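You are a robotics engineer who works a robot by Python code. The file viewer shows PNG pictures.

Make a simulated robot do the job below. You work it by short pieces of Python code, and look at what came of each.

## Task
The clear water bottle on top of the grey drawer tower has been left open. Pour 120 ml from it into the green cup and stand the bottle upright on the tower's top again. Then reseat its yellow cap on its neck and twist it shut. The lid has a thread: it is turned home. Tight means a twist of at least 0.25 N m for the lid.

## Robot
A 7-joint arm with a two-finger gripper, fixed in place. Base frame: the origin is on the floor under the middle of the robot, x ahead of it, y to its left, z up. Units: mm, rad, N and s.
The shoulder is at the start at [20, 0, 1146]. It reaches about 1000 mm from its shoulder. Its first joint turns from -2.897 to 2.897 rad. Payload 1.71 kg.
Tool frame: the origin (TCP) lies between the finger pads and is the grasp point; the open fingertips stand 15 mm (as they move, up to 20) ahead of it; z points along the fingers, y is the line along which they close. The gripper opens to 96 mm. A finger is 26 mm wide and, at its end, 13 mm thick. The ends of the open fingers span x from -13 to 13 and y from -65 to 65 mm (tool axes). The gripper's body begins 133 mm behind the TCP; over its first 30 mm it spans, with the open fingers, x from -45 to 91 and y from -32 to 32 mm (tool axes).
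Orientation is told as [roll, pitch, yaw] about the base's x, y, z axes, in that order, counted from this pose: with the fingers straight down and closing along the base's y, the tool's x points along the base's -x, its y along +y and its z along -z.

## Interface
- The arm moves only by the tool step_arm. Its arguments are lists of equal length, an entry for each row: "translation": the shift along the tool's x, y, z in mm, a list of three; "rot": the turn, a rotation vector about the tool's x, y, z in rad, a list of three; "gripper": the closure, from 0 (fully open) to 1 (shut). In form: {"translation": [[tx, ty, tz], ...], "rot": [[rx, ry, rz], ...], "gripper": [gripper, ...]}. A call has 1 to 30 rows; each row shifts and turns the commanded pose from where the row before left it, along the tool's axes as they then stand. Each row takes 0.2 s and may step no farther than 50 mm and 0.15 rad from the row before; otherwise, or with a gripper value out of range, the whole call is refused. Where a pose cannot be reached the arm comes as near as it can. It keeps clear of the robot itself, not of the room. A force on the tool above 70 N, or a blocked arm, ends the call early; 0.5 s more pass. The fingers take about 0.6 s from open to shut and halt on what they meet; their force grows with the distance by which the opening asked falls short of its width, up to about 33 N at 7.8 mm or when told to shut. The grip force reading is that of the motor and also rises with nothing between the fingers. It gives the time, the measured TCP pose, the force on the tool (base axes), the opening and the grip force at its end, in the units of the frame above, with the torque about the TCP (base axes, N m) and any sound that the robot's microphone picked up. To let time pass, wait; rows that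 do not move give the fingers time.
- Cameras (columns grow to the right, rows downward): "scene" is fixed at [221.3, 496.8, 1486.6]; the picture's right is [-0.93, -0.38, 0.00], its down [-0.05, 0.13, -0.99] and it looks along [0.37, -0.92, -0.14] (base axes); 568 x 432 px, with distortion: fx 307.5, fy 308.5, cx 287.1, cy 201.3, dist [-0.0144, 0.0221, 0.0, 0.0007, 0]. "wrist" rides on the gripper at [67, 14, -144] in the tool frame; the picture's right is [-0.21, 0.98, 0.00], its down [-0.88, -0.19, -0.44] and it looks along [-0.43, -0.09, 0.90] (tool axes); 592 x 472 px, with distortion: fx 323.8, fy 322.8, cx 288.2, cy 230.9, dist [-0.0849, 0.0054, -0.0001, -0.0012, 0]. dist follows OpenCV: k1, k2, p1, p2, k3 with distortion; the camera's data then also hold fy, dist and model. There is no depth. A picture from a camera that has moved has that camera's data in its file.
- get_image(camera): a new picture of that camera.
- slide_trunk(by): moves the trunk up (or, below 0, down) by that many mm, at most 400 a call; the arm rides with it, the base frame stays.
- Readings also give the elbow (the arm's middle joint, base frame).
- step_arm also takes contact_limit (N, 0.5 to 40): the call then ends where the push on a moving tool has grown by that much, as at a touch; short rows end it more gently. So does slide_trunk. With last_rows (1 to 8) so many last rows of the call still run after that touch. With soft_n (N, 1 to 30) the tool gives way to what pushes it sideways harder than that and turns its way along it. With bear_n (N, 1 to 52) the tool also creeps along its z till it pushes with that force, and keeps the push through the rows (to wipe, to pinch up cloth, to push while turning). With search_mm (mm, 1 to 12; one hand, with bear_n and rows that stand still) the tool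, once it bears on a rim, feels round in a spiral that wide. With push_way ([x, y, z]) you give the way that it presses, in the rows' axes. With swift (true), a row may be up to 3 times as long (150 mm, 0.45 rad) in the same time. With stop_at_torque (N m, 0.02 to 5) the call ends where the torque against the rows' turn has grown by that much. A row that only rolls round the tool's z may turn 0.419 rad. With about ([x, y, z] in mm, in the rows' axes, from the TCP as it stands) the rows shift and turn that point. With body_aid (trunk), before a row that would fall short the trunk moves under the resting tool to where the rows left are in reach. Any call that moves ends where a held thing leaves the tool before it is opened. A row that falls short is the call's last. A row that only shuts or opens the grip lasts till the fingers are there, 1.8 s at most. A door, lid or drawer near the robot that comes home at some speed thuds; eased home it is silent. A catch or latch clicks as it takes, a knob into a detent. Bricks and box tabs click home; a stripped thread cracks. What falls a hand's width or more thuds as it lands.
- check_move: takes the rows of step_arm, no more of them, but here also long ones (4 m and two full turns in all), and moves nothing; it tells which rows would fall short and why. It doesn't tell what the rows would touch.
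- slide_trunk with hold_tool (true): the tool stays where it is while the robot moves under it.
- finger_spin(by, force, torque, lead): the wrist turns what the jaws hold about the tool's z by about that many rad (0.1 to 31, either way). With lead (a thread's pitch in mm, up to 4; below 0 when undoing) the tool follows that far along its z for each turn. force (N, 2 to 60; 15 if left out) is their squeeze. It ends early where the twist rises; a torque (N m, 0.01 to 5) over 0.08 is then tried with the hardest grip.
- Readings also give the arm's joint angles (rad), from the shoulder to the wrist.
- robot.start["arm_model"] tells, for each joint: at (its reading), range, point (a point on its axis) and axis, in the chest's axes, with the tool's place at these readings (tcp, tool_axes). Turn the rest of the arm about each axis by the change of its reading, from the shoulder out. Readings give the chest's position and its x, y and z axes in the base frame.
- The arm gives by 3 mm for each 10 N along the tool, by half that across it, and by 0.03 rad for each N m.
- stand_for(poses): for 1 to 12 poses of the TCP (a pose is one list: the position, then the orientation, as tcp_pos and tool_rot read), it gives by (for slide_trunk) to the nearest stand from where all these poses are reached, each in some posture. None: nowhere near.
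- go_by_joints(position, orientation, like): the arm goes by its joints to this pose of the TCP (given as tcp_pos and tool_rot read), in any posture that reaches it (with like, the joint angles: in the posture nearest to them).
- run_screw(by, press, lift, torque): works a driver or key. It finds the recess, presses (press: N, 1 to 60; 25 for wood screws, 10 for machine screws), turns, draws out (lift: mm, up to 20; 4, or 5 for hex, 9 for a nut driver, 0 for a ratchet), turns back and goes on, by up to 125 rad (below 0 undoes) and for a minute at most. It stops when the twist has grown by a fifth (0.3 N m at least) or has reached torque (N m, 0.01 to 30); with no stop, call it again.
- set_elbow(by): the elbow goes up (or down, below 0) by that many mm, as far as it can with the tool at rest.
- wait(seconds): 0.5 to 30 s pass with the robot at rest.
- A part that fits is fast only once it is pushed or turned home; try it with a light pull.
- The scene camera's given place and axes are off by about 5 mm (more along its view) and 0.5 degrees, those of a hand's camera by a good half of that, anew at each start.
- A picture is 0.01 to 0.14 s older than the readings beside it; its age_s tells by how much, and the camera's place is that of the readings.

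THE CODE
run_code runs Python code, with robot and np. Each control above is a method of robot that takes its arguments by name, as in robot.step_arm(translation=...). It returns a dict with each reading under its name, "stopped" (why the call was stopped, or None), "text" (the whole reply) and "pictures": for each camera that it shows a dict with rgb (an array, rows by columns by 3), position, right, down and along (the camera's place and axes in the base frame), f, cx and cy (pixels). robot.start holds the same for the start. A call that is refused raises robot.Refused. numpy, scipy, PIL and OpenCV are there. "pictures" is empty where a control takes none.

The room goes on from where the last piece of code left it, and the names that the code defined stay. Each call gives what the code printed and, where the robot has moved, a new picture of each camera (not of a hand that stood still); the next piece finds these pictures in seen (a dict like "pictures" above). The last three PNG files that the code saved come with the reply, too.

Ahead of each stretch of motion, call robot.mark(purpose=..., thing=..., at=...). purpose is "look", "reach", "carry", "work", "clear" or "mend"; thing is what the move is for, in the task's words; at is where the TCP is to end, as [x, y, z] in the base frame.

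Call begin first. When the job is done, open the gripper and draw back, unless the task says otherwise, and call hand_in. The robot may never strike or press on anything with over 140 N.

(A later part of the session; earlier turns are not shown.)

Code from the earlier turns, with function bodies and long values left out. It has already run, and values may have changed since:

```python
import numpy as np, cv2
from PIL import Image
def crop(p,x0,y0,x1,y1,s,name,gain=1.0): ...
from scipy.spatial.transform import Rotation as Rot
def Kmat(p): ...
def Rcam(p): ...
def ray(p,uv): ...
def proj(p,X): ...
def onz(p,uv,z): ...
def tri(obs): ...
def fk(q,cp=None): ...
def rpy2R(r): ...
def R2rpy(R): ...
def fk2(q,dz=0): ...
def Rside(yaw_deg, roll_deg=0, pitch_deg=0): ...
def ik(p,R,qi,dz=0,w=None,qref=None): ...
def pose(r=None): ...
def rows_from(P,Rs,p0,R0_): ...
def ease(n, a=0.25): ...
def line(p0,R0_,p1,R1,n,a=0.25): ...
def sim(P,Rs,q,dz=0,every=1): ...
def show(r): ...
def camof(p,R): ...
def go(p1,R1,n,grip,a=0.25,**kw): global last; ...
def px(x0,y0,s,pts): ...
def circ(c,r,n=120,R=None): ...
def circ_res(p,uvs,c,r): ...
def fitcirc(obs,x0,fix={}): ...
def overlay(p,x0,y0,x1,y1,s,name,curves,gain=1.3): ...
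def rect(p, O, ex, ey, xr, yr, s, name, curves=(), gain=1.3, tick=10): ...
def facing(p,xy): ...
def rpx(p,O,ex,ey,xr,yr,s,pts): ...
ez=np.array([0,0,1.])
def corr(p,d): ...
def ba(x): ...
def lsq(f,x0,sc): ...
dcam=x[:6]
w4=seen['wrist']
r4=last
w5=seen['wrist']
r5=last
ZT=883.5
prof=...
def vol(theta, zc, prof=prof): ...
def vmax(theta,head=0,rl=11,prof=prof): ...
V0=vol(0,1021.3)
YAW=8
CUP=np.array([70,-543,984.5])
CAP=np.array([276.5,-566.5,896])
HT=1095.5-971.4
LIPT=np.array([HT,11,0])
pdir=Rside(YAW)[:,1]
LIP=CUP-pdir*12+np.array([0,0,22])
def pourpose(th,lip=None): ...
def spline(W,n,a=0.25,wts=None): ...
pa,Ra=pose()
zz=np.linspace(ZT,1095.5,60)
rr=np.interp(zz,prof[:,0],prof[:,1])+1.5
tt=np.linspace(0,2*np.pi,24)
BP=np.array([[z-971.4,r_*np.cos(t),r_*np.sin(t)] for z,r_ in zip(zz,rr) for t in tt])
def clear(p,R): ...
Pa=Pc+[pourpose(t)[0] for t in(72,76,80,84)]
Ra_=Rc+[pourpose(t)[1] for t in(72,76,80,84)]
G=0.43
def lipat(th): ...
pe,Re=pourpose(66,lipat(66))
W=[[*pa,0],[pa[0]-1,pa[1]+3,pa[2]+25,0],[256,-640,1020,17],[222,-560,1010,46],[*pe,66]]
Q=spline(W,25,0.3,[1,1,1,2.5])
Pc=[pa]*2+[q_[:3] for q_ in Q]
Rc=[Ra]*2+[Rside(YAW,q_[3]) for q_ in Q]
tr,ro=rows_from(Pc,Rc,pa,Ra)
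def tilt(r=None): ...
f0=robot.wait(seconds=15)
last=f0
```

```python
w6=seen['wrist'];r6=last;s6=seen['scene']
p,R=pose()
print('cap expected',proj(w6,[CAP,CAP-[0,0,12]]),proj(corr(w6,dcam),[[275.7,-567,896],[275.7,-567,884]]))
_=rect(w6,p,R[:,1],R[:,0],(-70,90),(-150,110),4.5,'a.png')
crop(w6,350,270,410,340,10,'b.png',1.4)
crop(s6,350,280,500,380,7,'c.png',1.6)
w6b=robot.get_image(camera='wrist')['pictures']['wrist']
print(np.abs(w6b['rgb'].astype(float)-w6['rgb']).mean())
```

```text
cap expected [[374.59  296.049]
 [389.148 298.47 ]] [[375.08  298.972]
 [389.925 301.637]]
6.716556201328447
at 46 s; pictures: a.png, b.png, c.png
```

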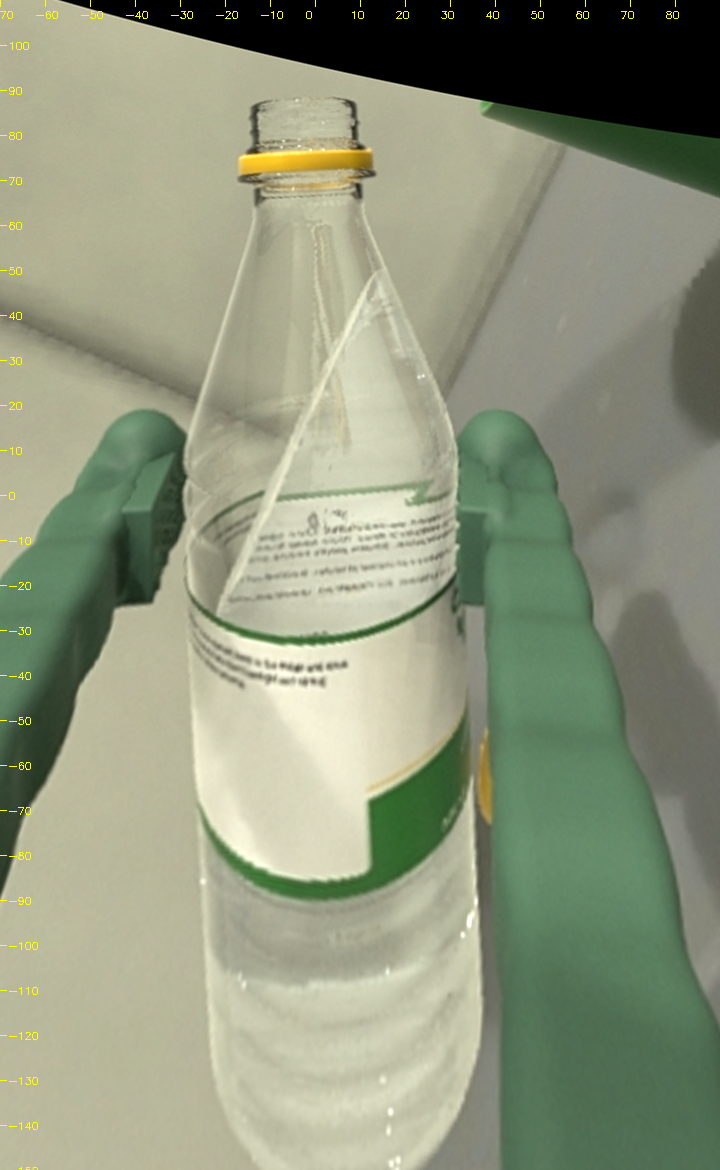

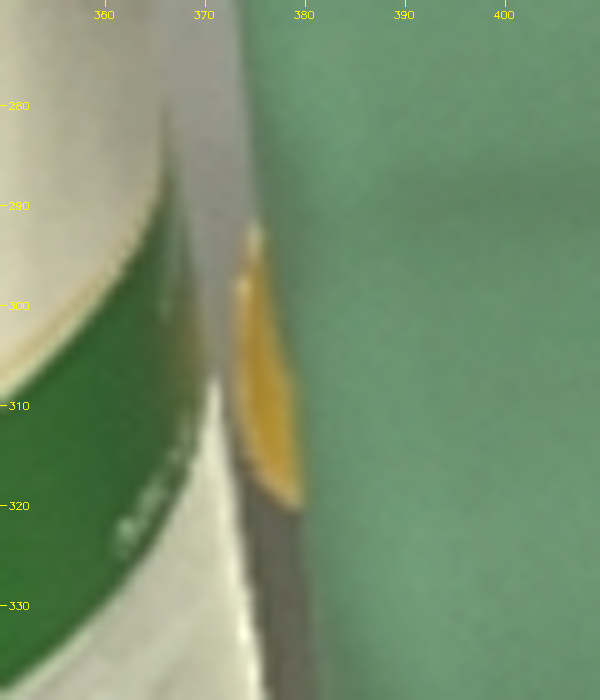

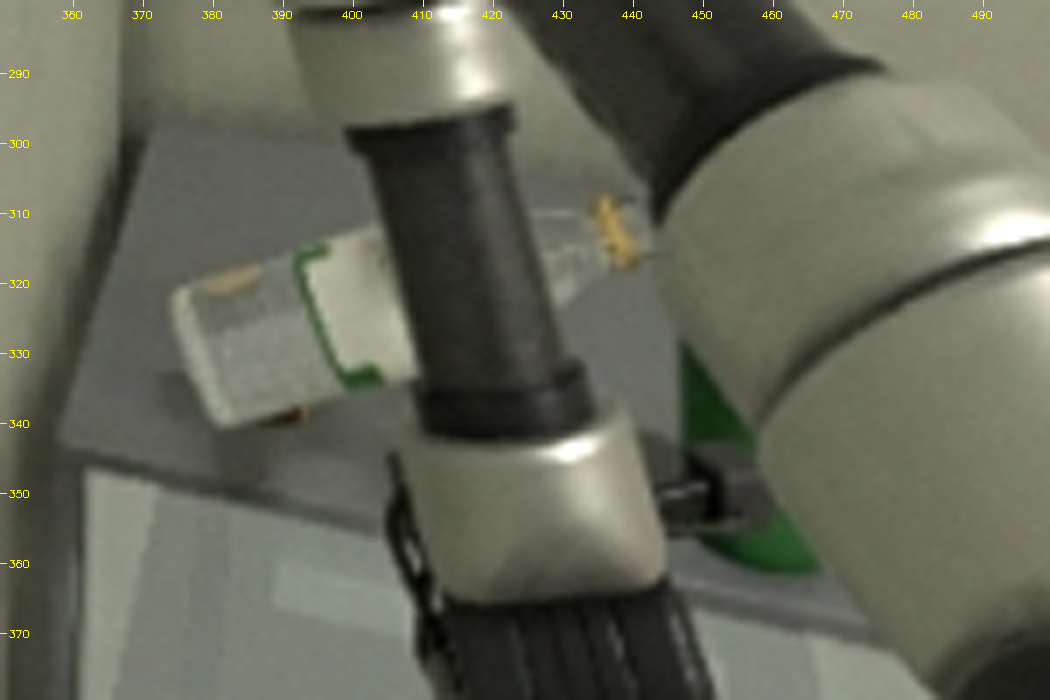

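```python
f0b=robot.wait(seconds=15);show(f0b);last=f0b
w6c=robot.get_image(camera='wrist')['pictures']['wrist']
def ringpx(p):
    im=p['rgb'].astype(float);m=np.clip((im[...,0]-im[...,2]-60)/40,0,1);m[130:]=0
    v,u=np.mgrid[:m.shape[0],:m.shape[1]];return np.array([(m*u).sum(),(m*v).sum()])/m.sum()
def shift(a,b,box):
    x0,y0,x1,y1=box;A=cv2.cvtColor(a['rgb'][y0:y1,x0:x1],cv2.COLOR_RGB2GRAY).astype(np.float32);Bm=cv2.cvtColor(b['rgb'][y0:y1,x0:x1],cv2.COLOR_RGB2GRAY).astype(np.float32)
    M=np.eye(2,3,dtype=np.float32);cc,M=cv2.findTransformECC(A,Bm,M,cv2.MOTION_TRANSLATION,(3,100,1e-6));return M[:,2]
for w in(w6,w6b,w6c): print(ringpx(w),shift(w6,w,(280,300,365,360)),shift(w6,w,(255,260,330,305)))
overlay(w6c,350,270,410,340,10,'b.png',[circ(CAP,15.4,60)],1.4)
_=rect(w6c,p,R[:,1],R[:,0],(-45,50),(-40,100),8,'a.png')
```

```text
{'t': 60.9, 'tcp_pos': [198.3, -523.8, 978.9], 'tool_rot': [-1.567, 0.418, 0.14], 'wrist_force': [1.0, 0.2, -3.7], 'mean force': [-0.03, 0.02, -4.15], 'torque': [0.01, 0.18, 0.03], 'finger_gap': 61.3, 'grip_force': 19.8, 'joint angles': [0.96, 1.056, -0.175, 2.419, -2.747, 1.817, 1.433], 'elbow': [227.6, -306.0, 1313.3], 'stopped': None}
[244.804  59.273] [-0.  0.] [-0.  0.]
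[244.42   59.278] [ 0.005 -0.001] [0.008 0.002]
[244.36   59.398] [-0.106  0.028] [-0.013  0.138]
at 61 s; pictures: scene, wrist, b.png, a.png
```

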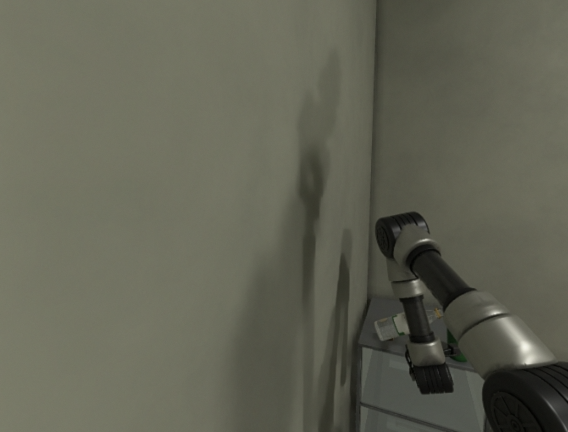

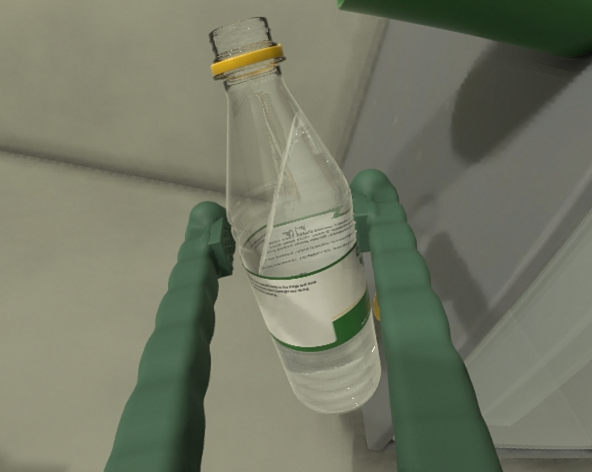

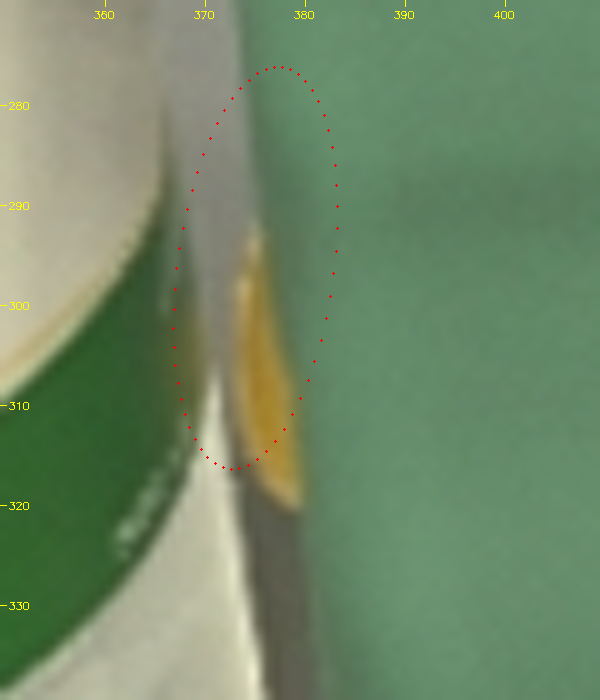

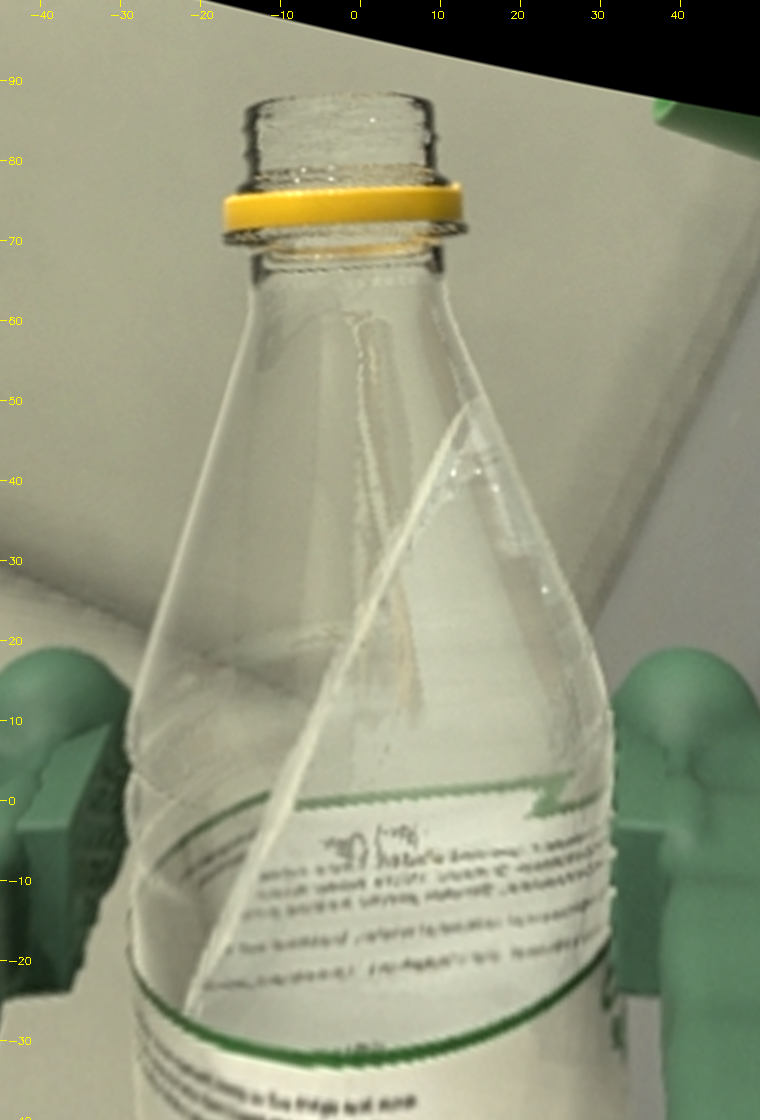

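```python
# bottle model: heights above its base
HL0,HL1,HR0,HR1,HM,RL,RR=945.2-ZT,993.6-ZT,1079.2-ZT,1083.6-ZT,1095.3-ZT,32.5,15.6
def toolcam(p,r):
    P,R=pose(r);c=dict(p);c['position']=R.T@(p['position']-P)
    for k in('right','down','along'): c[k]=R.T@p[k]
    return c
TC=toolcam(w6c,last);print(TC['position'],TC['along'])
def bpose(x):
    # x: axis point (tool x,y,z) at label top; lean about tool z, lean about tool y
    Rb=Rot.from_rotvec([0,x[4],x[3]]).as_matrix();a=Rb[:,0];Rc_=np.array([Rb[:,1],Rb[:,2],a]).T
    return (lambda h:np.array(x[:3])+a*(h-HL1)),a,Rc_
def cres(cam,uvs,c,r,Rm):
    C=proj(cam,circ(c,r,361,Rm));cen=C.mean(0);out=[]
    for uv in np.array(uvs):
        a=C[:-1];d=C[1:]-a;t=np.clip(((uv-a)*d).sum(1)/(d*d).sum(1),0,1);Q=a+d*t[:,None];D=np.linalg.norm(Q-uv,axis=1);k=D.argmin()
        out.append(D[k]*np.sign(np.dot(uv-Q[k],Q[k]-cen)))
    return out
def silres(cam,uvs,c,a,r):
    out=[]
    for uv in uvs:
        o,d=ray(cam,uv);n=np.cross(d,a);n/=np.linalg.norm(n);out.append((abs((o-c)@n)-r)*2)
    return out
O=np.zeros(3);EY=np.array([0,1.,0]);EX=np.array([1.,0,0])
_=rect(TC,O,EY,EX,(-40,50),(-100,-5),11,'a.png',gain=1.15)
_=rect(TC,O,EY,EX,(-30,30),(55,95),16,'b.png',gain=1.15)
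```

```text
[  65.493   13.333 -143.936] [-0.437 -0.091  0.895]
at 61 s; pictures: a.png, b.png
```

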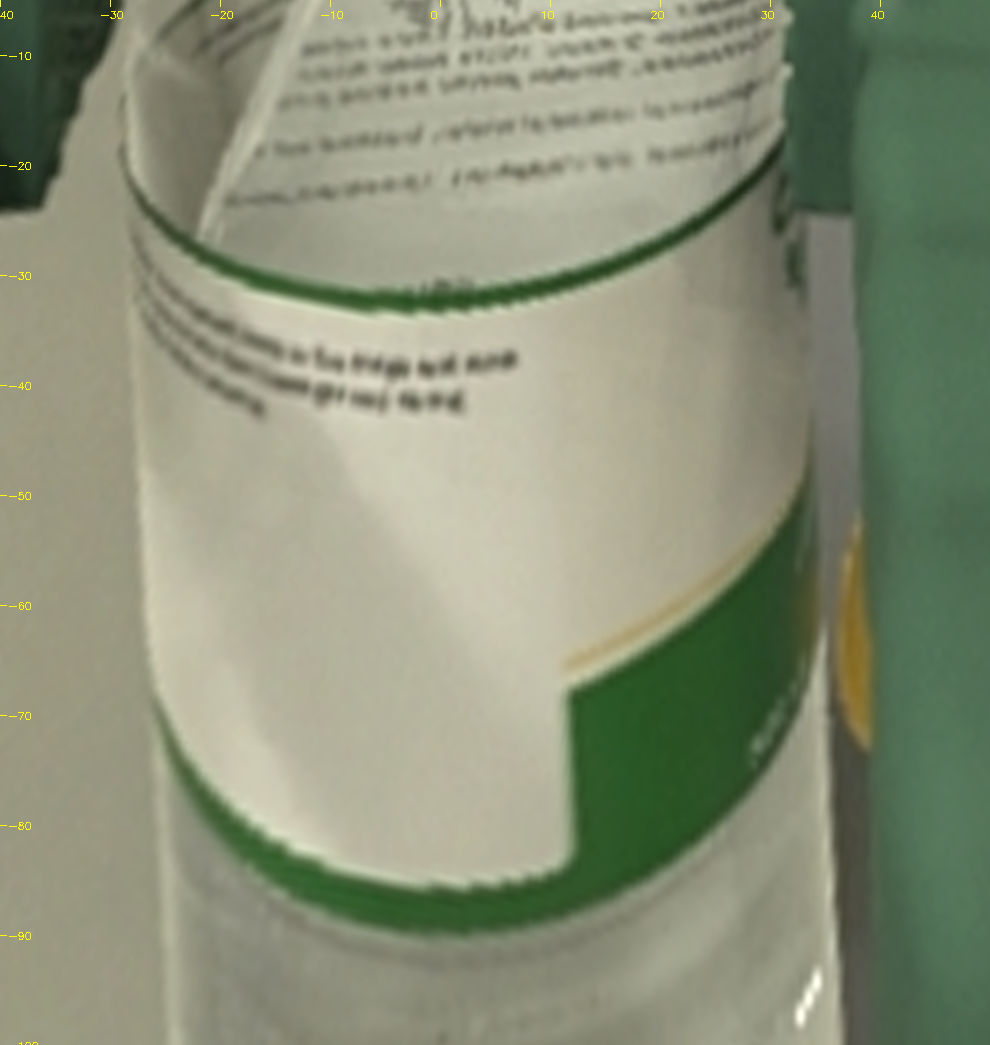

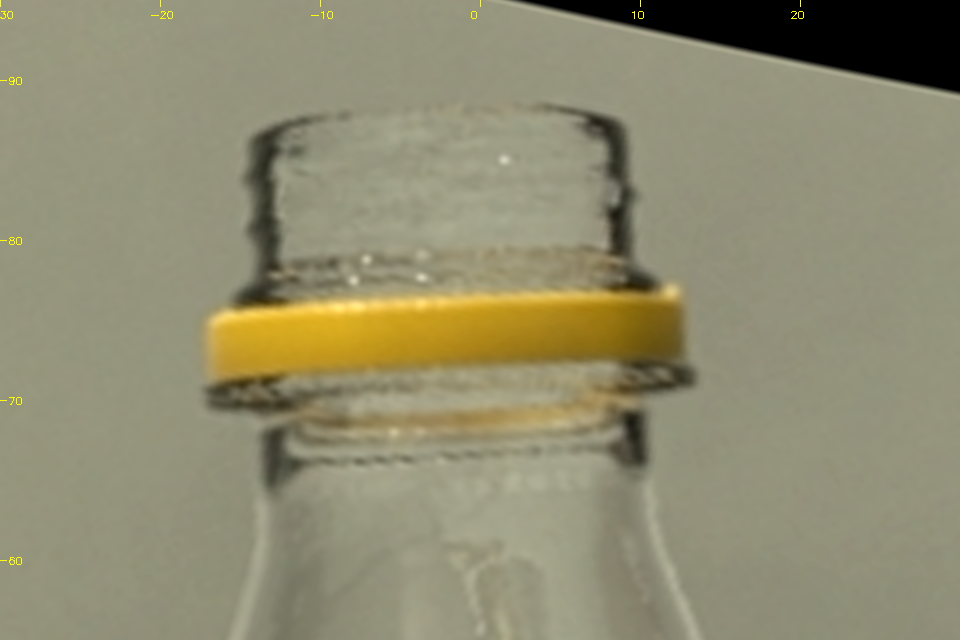

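```python
A_=lambda pts:rpx(TC,O,EY,EX,(-40,50),(-100,-5),11,pts)
B_=lambda pts:rpx(TC,O,EY,EX,(-30,30),(55,95),16,pts)
lt=A_([(135,192),(180,239),(250,279),(340,301),(440,302),(530,287),(620,255),(700,213),(760,168)])
lb=A_([(165,745),(215,840),(290,899),(370,927),(460,935),(560,920),(660,868),(750,785),(805,700)])
sil=A_([(128,260),(136,450),(147,620),(808,330),(817,500),(827,650)])
rt=B_([(240,308),(330,300),(440,295),(560,291),(650,290)])
rb=B_([(240,377),(330,371),(440,365),(560,361),(650,360)])
rs=B_([(208,345),(684,325)])
def fb(x):
    at,a,Rm=bpose(x)
    return np.r_[cres(TC,lt,at(HL1),RL,Rm),cres(TC,lb,at(HL0),RL,Rm),silres(TC,sil,at(HL1),a,RL),silres(TC,rs,at(HR1),a,RR),np.array(cres(TC,rt,at(x[5]+4.3),RR,Rm)),np.array(cres(TC,rb,at(x[5]),RR,Rm))]
xb,s=lsq(fb,np.array([-15,2,12,-0.04,0.03,HR0]),np.array([1,1,1,.01,.01,1]));print(xb,np.sqrt(np.mean(s.fun**2)),HR0)
at,a,Rm=bpose(xb);print('mouth',at(HM),'base',at(0),'axis',a)
overlay(TC,190,0,410,430,3,'a.png',[circ(at(h),r_,70,Rm) for h,r_ in[(1,28),(HL0,RL),(HL1,RL),(HR0,RR),(HM,12)]],1.2)
BPb=np.array([[r_*np.cos(t),r_*np.sin(t),z-ZT] for z,r_ in zip(zz,rr) for t in tt])
BP=BPb@Rm.T+at(0)
print([clear(p_,R_) for p_,R_ in zip(Pc,Rc)][7:])
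```

```text
[-18.43    1.386  11.697  -0.051  -0.01  200.624] 0.542180743988578 195.70000000000005
mouth [83.132 -3.81  12.748] base [-128.38     7.012   10.559] axis [ 0.999 -0.051  0.01 ]
[(-5, 193, 92), (-1, 183, 78), (2, 172, 63), (4, 161, 48), (5, 151, 35), (6, 142, 24), (6, 133, 13), (7, 124, 3), (8, 116, -5), (9, 108, -9), (11, 100, -11), (13, 92, -9), (15, 84, -5), (16, 73, -1), (16, 60, 2), (15, 49, 5), (14, 40, 8), (13, 33, 9), (13, 29, 10), (12, 26, 11)]
at 61 s; pictures: a.png
```

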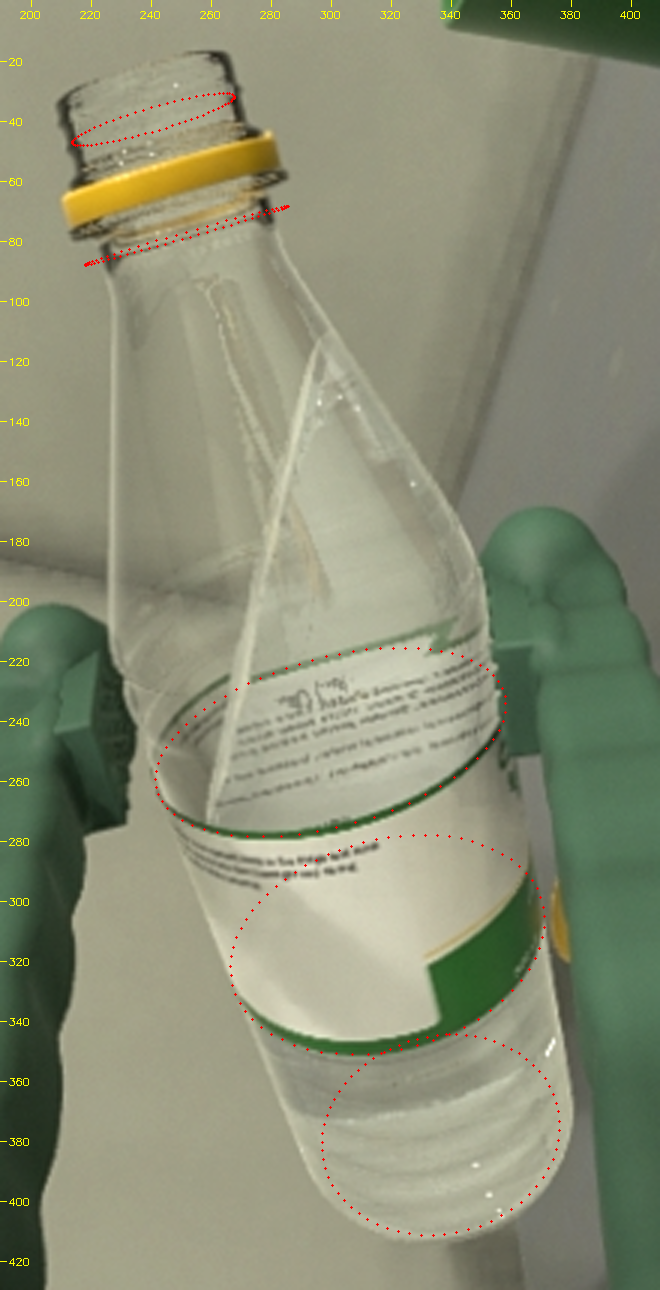

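```python
TC4=toolcam(w4,r4);TC5=toolcam(w5,r5)
print(TC4['position'],TC5['position'])
ims=[rect(c,O,EY,EX,(-45,45),(-150,100),4.4,None,gain=1.2) for c in(TC4,TC5,TC)]
im=np.hstack(ims)
for v in range(-150,100,10):
    Y=int((100-v)*4.4);cv2.line(im,(0,Y),(6,Y),(255,255,0),1);cv2.putText(im,str(v),(8,Y+4),0,0.35,(255,255,0),1)
Image.fromarray(im).save('a.png')
def fb2(x): return fb(np.r_[x,HR0])
xb2,s=lsq(fb2,np.array([-13,2,6,-0.04,0.05]),np.array([1,1,1,.01,.01]));print(xb2,np.sqrt(np.mean(s.fun**2)),s.fun)
```

```text
[  67.186   15.059 -144.7  ] [  66.687   13.871 -145.789]
[-12.935   1.766   6.003  -0.045   0.04 ] 1.160528621502869 [-1.134 -0.617  0.276  0.669  0.463  0.024 -0.783 -1.077 -0.63  -1.112  0.498  1.107  1.213  1.301  1.465  0.706  0.062  0.107 -2.358 -1.84  -2.026 -2.515
 -2.127 -1.398 -1.086 -1.364  0.109 -1.191 -1.487 -1.141 -0.112  0.757  0.244 -0.015  0.252  0.911]
at 61 s; pictures: a.png
```

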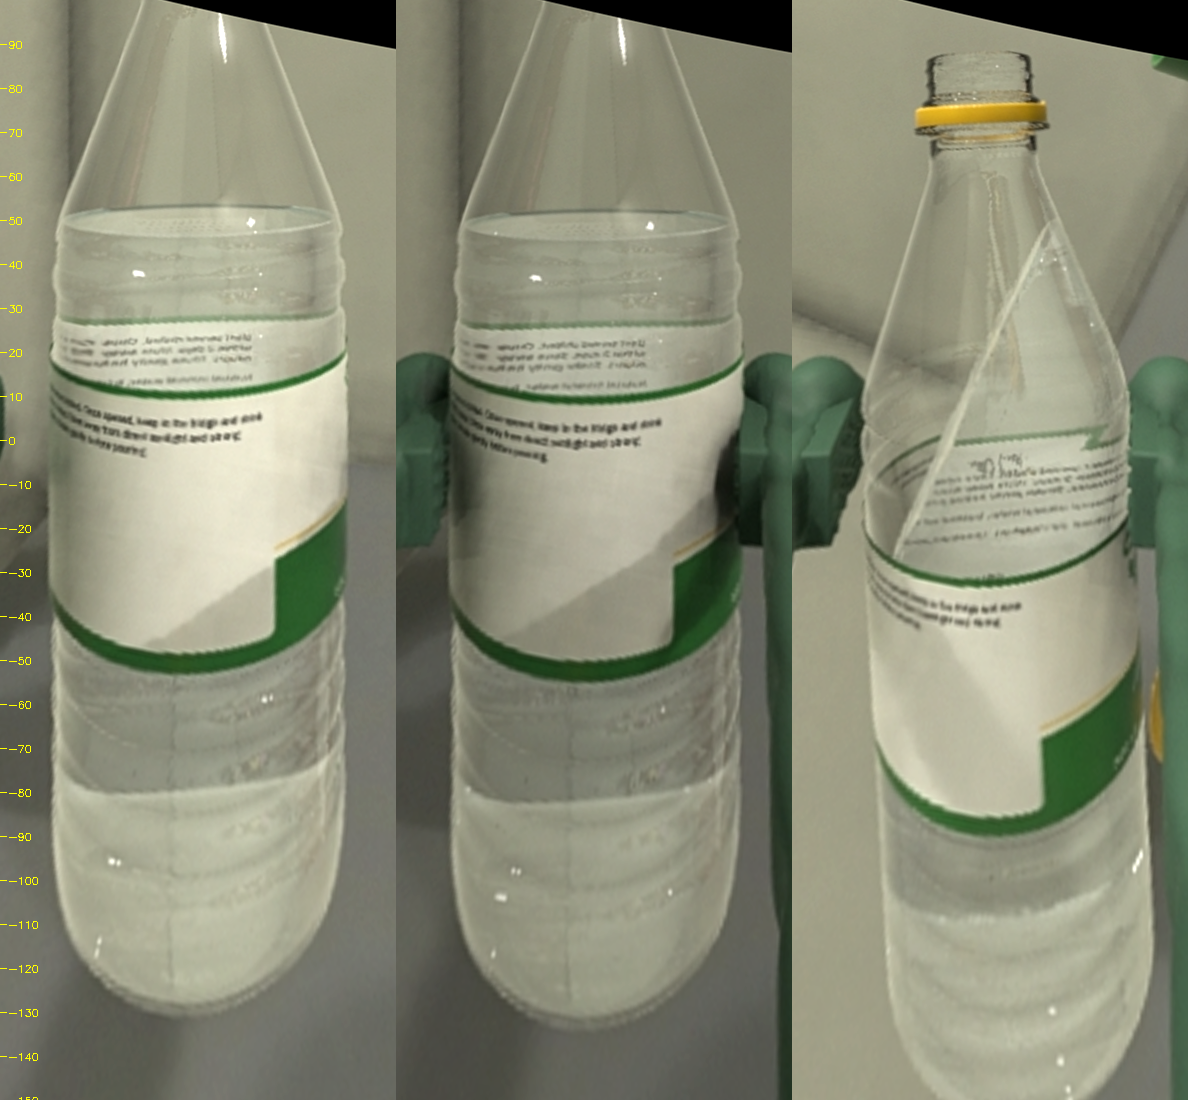

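```python
xb3=np.array([-14.5,1.5,8.5,-0.048,0.03]);at,a,Rm=bpose(xb3)
BP=BPb@Rm.T+at(0);LIPT=at(HM)+11*Rm[:,0];print(LIPT)
DROOP=2.75
pa,Ra=pose();lip0=pa+Ra@LIPT;print(lip0)
LIP=CUP-pdir*11+np.array([0,0,23])
rolls=[66.5,67.5,69,70.7,72.4,74,75.3,76.4,77.3,78.1,78.8,79.4,80,80.6,81.2,81.7,82.1,82.4,82.5]
fr=[0.04,0.15,0.32,0.52,0.72,0.88,0.97]+[1]*12
Pp=[];Rp=[]
for th,f in zip(rolls,fr):
    lip=lip0+(LIP-lip0)*f+np.array([0,0,np.interp(th,[66,70,74,79],[0,6,6,0])])
    p_,R_=pourpose(th,lip);Pp.append(p_);Rp.append(R_)
print([clear(p_,R_) for p_,R_ in zip(Pp,Rp)])
tr,ro=rows_from(Pp,Rp,pa,Ra)
print(robot.check_move(translation=tr,rot=ro,gripper=[G]*len(tr))['text'])
assert min(clear(p_,R_)[1] for p_,R_ in zip(Pp,Rp))>=9
robot.mark(purpose='work',thing='pour 120 ml from the bottle into the green cup',at=Pp[-1].tolist())
last=robot.step_arm(translation=tr,rot=ro,gripper=[G]*len(tr));show(last);print(tilt())
wa=robot.get_image(camera='wrist')['pictures']['wrist'];Image.fromarray(wa['rgb']).save('a.png')
for s_ in(2,2,6):
    last=robot.wait(seconds=s_);print(last['t'],last['mean force'],last['torque'],round((last['mean force'][2]+4.14)/9.81*1000))
print(tilt())
```

```text
[87.565  7.608  5.443]
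[ 116.746 -540.76  1007.473]
[(16, 22, 13), (21, 21, 15), (28, 20, 19), (35, 19, 24), (40, 18, 28), (45, 16, 32), (48, 13, 35), (50, 12, 37), (52, 12, 38), (54, 12, 40), (55, 12, 41), (57, 12, 43), (59, 12, 44), (61, 12, 46), (63, 13, 48), (65, 13, 49), (66, 13, 51), (67, 13, 51), (68, 13, 52)]
every row is in reach
{'t': 64.8, 'tcp_pos': [167.8, -526.0, 1004.2], 'tool_rot': [-1.569, 0.136, 0.137], 'wrist_force': [0.7, -0.4, -3.1], 'torque': [0.01, 0.18, -0.01], 'finger_gap': 61.3, 'grip_force': 20.2, 'joint angles': [0.86, 1.033, -0.387, 2.482, -2.787, 1.773, 1.878], 'elbow': [245.1, -284.4, 1320.8], 'stopped': None}
(np.float64(82.20777398622081), array([  81.575, -543.368, 1008.524]))
67.5 [-0.13, -0.15, -4.05] [0.03, 0.17, 0.0] 9
69.7 [-0.17, -0.24, -3.98] [0.04, 0.15, 0.03] 16
75.8 [0.02, 0.06, -3.97] [0.02, 0.22, 0.01] 17
(np.float64(82.20777398622081), array([  81.475, -543.368, 1008.624]))
at 76 s; pictures: scene, wrist, a.png
```

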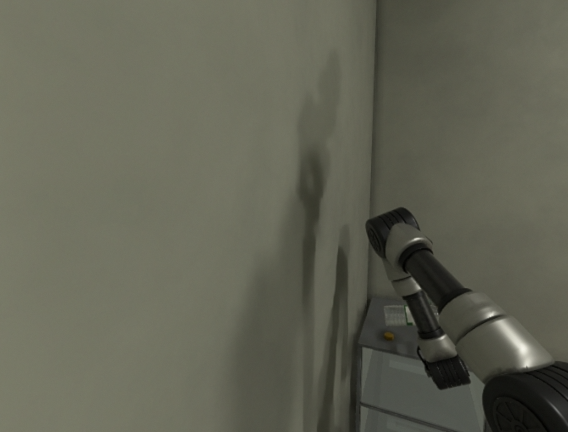

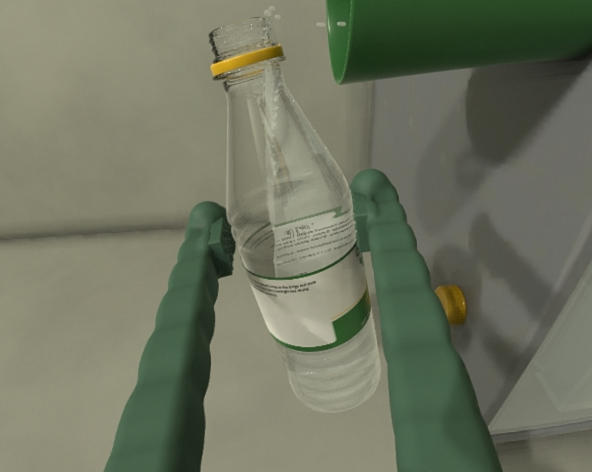

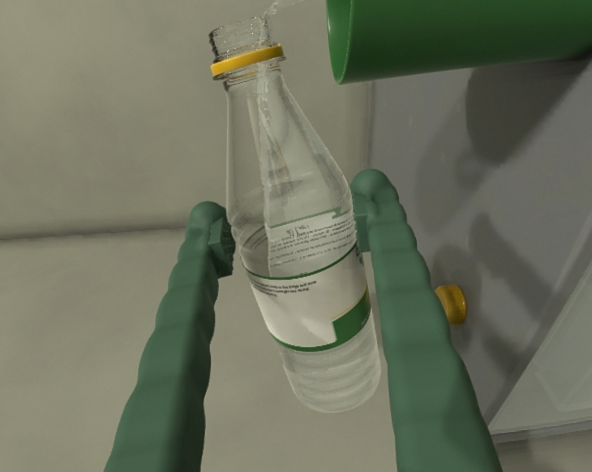

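```python
w7=seen['wrist'];r7=last
crop(w7,190,0,400,130,5,'a.png',1.3)
p,R=pose()
hd=pdir.copy()
def side(w,name,p_=None):
    p,R=pose();O_=p+R[:,2]*7;O_[2]=0
    return rect(w,O_,-hd,ez,(-110,130),(955,1060),5,name,gain=1.25)
_=side(w7,'b.png');_=side(wa,'c.png')
```

```text
at 76 s; pictures: a.png, b.png, c.png
```

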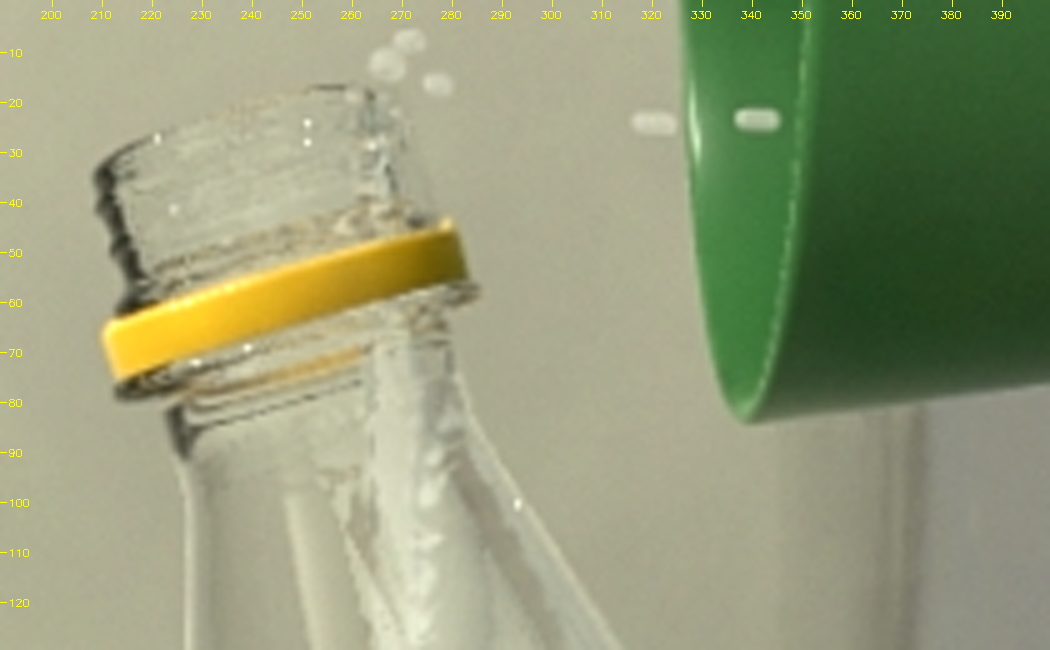

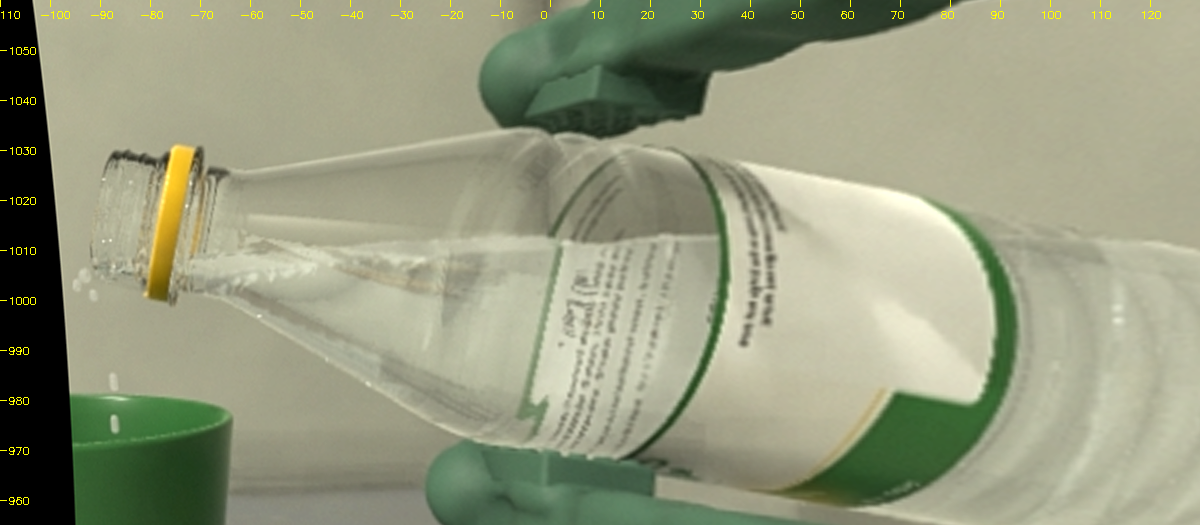

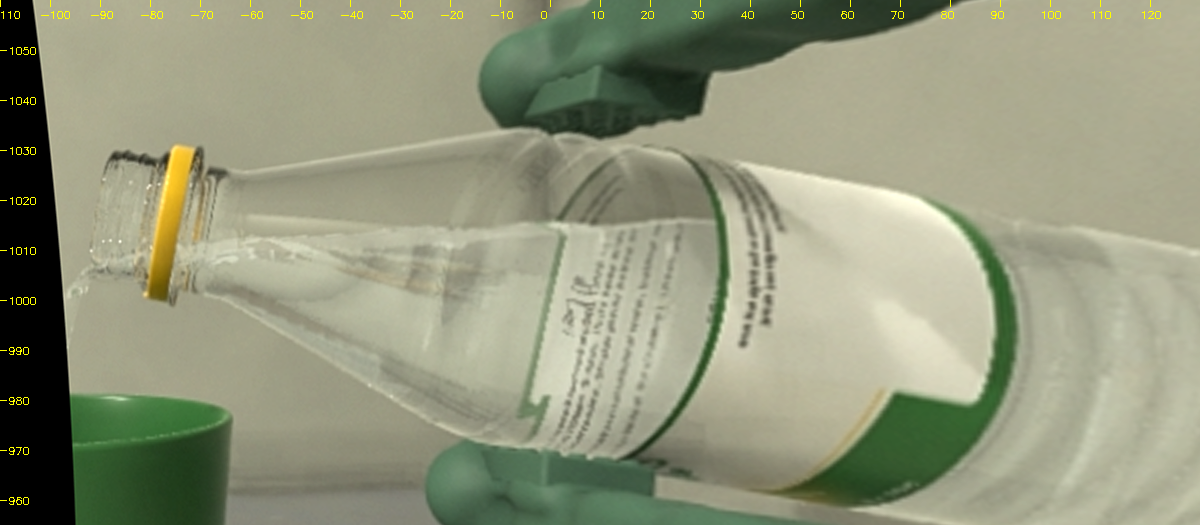

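```python
def tip(degs):
    global last
    n=len(degs)
    last=robot.step_arm(translation=[[0,0,0]]*n,rot=[[0,0,float(np.radians(d))] for d in degs],gripper=[G]*n,about=LIPT.tolist())
    print(last['t'],last['stopped'],last['finger_gap'],last['joint angles'],last['elbow'],tilt())
def weigh(s_):
    global last
    last=robot.wait(seconds=s_);m=(last['mean force'][2]+4.14)/9.81*1000;print(last['t'],last['mean force'],last['torque'],'out %.0f'%m);return m
robot.mark(purpose='work',thing='pour 120 ml from the bottle into the green cup',at=pourpose(85.3,LIP)[0].tolist())
tip([0.3,0.4,0.45,0.45,0.45,0.4,0.35,0.2])
wa=robot.get_image(camera='wrist')['pictures']['wrist'];_=side(wa,'a.png')
weigh(3);weigh(3);weigh(6)
wb=robot.get_image(camera='wrist')['pictures']['wrist'];_=side(wb,'b.png');print(tilt())
```

```text
78.5 None 61.3 [0.874, 1.012, -0.379, 2.489, -2.806, 1.77, 1.913] [241.2, -284.9, 1328.6] (np.float64(85.35904185944034), array([  81.471, -542.87 , 1007.37 ]))
85.1 [-0.1, -0.03, -2.99] [0.05, 0.16, 0.0] out 117
88.3 [0.07, 0.07, -3.34] [0.03, 0.15, -0.02] out 82
94.5 [0.15, 0.02, -3.18] [-0.02, 0.15, 0.0] out 98
(np.float64(85.41633763895341), array([  81.652, -542.276, 1007.377]))
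at 94 s; pictures: scene, wrist, a.png, b.png
```

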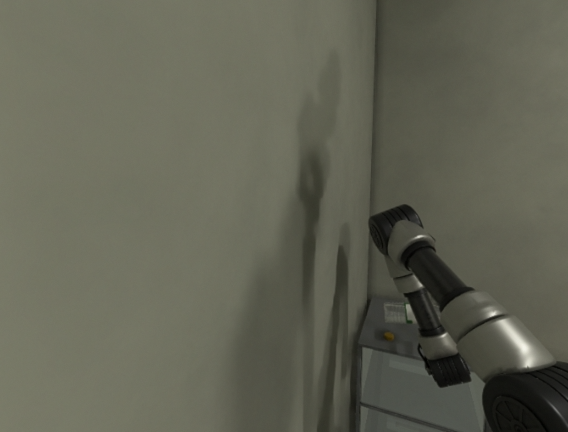

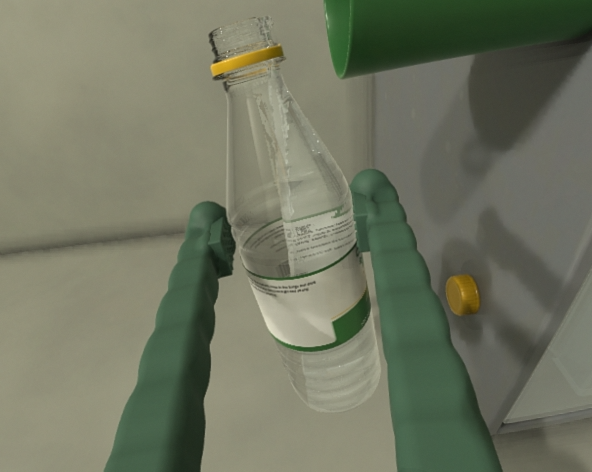

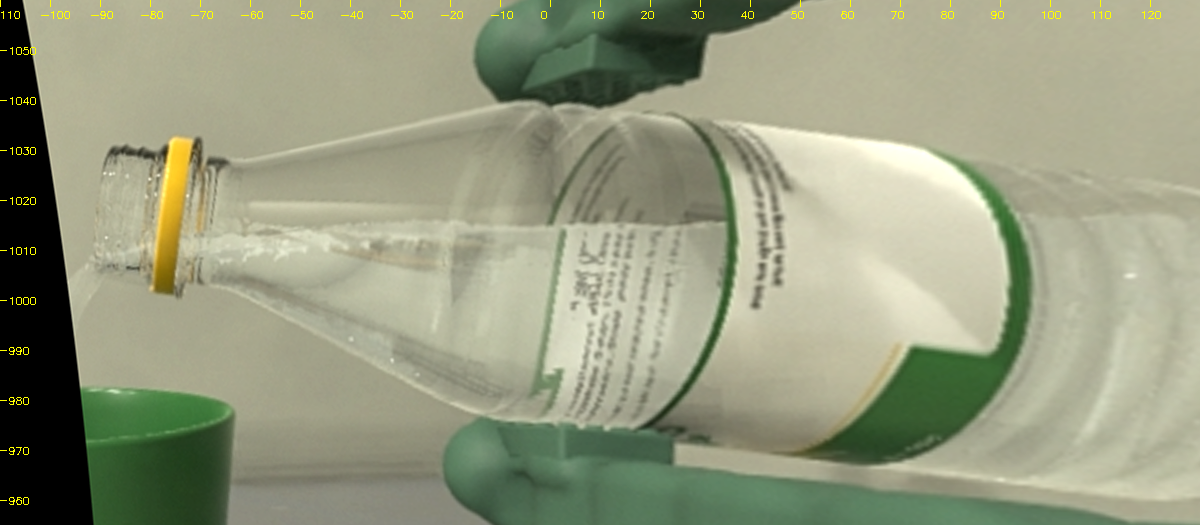

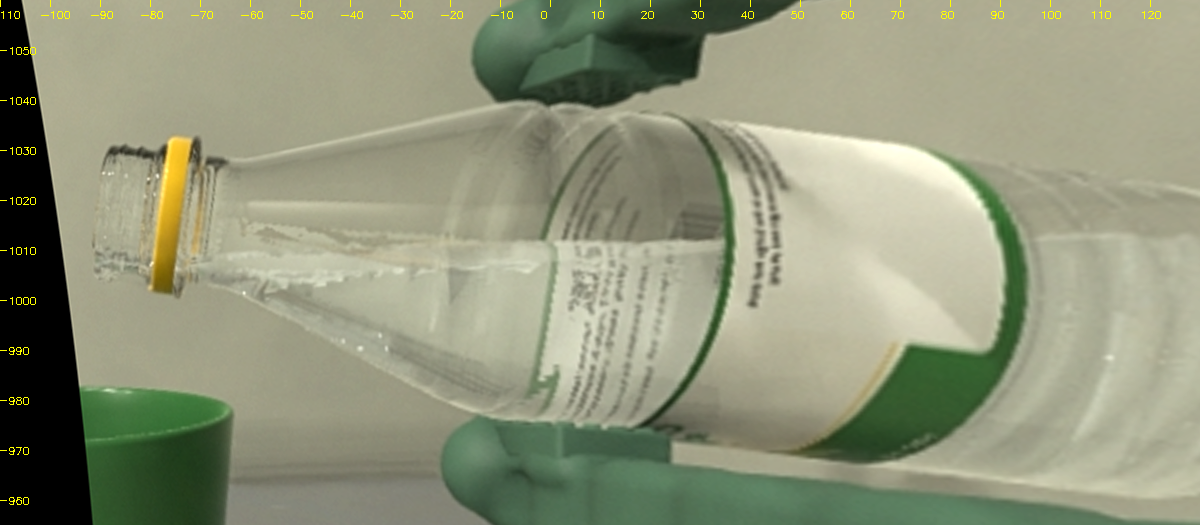

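```python
m1=weigh(25)
wc=robot.get_image(camera='wrist')['pictures']['wrist'];_=side(wc,'b.png');print(tilt())
```

```text
119.5 [0.0, 0.01, -3.2] [0.03, 0.13, 0.01] out 96
(np.float64(85.41633763895341), array([  81.652, -542.276, 1007.477]))
at 119 s; pictures: scene, wrist, b.png
```

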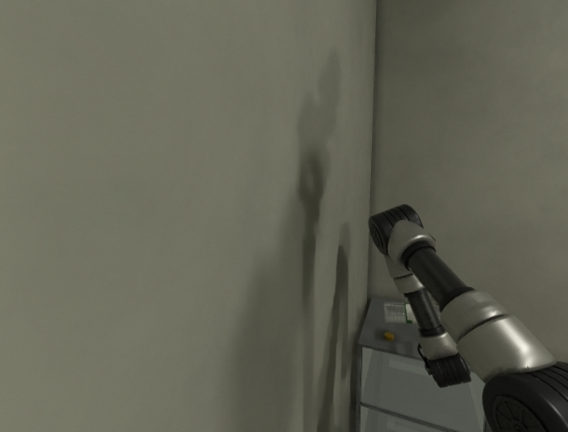

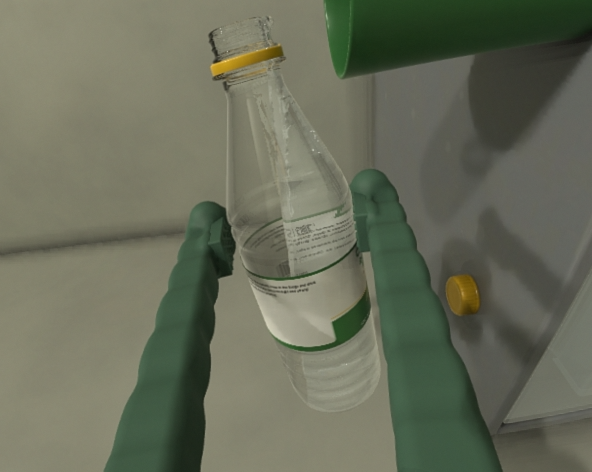

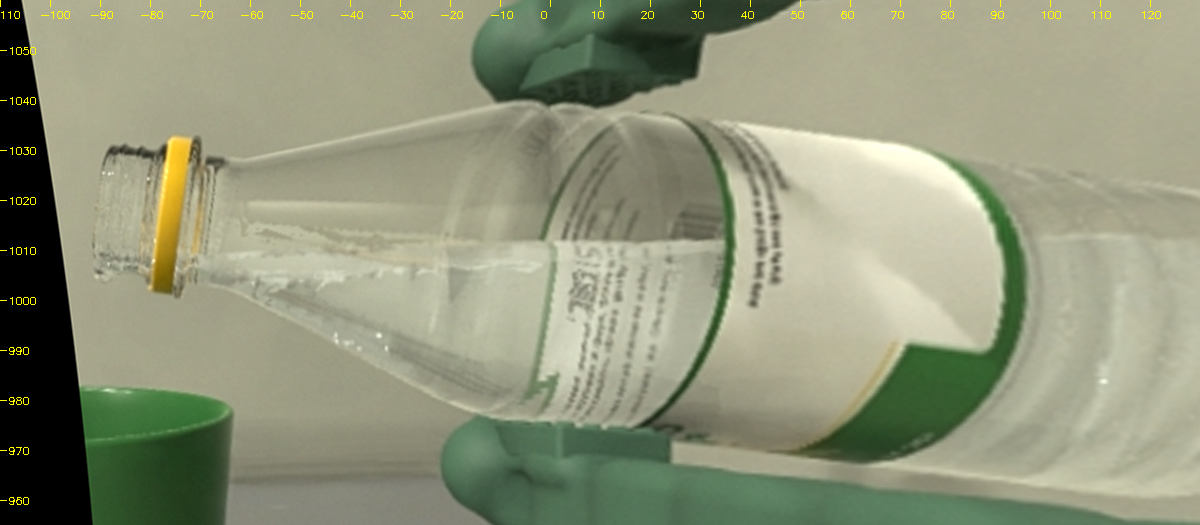

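```python
robot.mark(purpose='work',thing='pour 120 ml from the bottle into the green cup',at=pourpose(86.4,LIP)[0].tolist())
tip([0.2,0.3,0.3,0.17])
wa=robot.get_image(camera='wrist')['pictures']['wrist']
weigh(8)
m2=weigh(25)
_=side(wa,'a.png')
wc=robot.get_image(camera='wrist')['pictures']['wrist'];_=side(wc,'b.png');print(tilt())
```

```text
120.7 None 61.3 [0.88, 1.007, -0.375, 2.494, -2.808, 1.773, 1.925] [237.4, -283.8, 1329.9] (np.float64(86.27577433164966), array([  80.34 , -542.723, 1008.675]))
129.2 [0.03, 0.08, -2.96] [0.02, 0.17, 0.01] out 120
154.2 [-0.03, 0.04, -2.99] [0.04, 0.14, -0.01] out 117
(np.float64(86.61954900872814), array([  80.141, -542.865, 1008.169]))
at 154 s; pictures: scene, wrist, a.png, b.png
```

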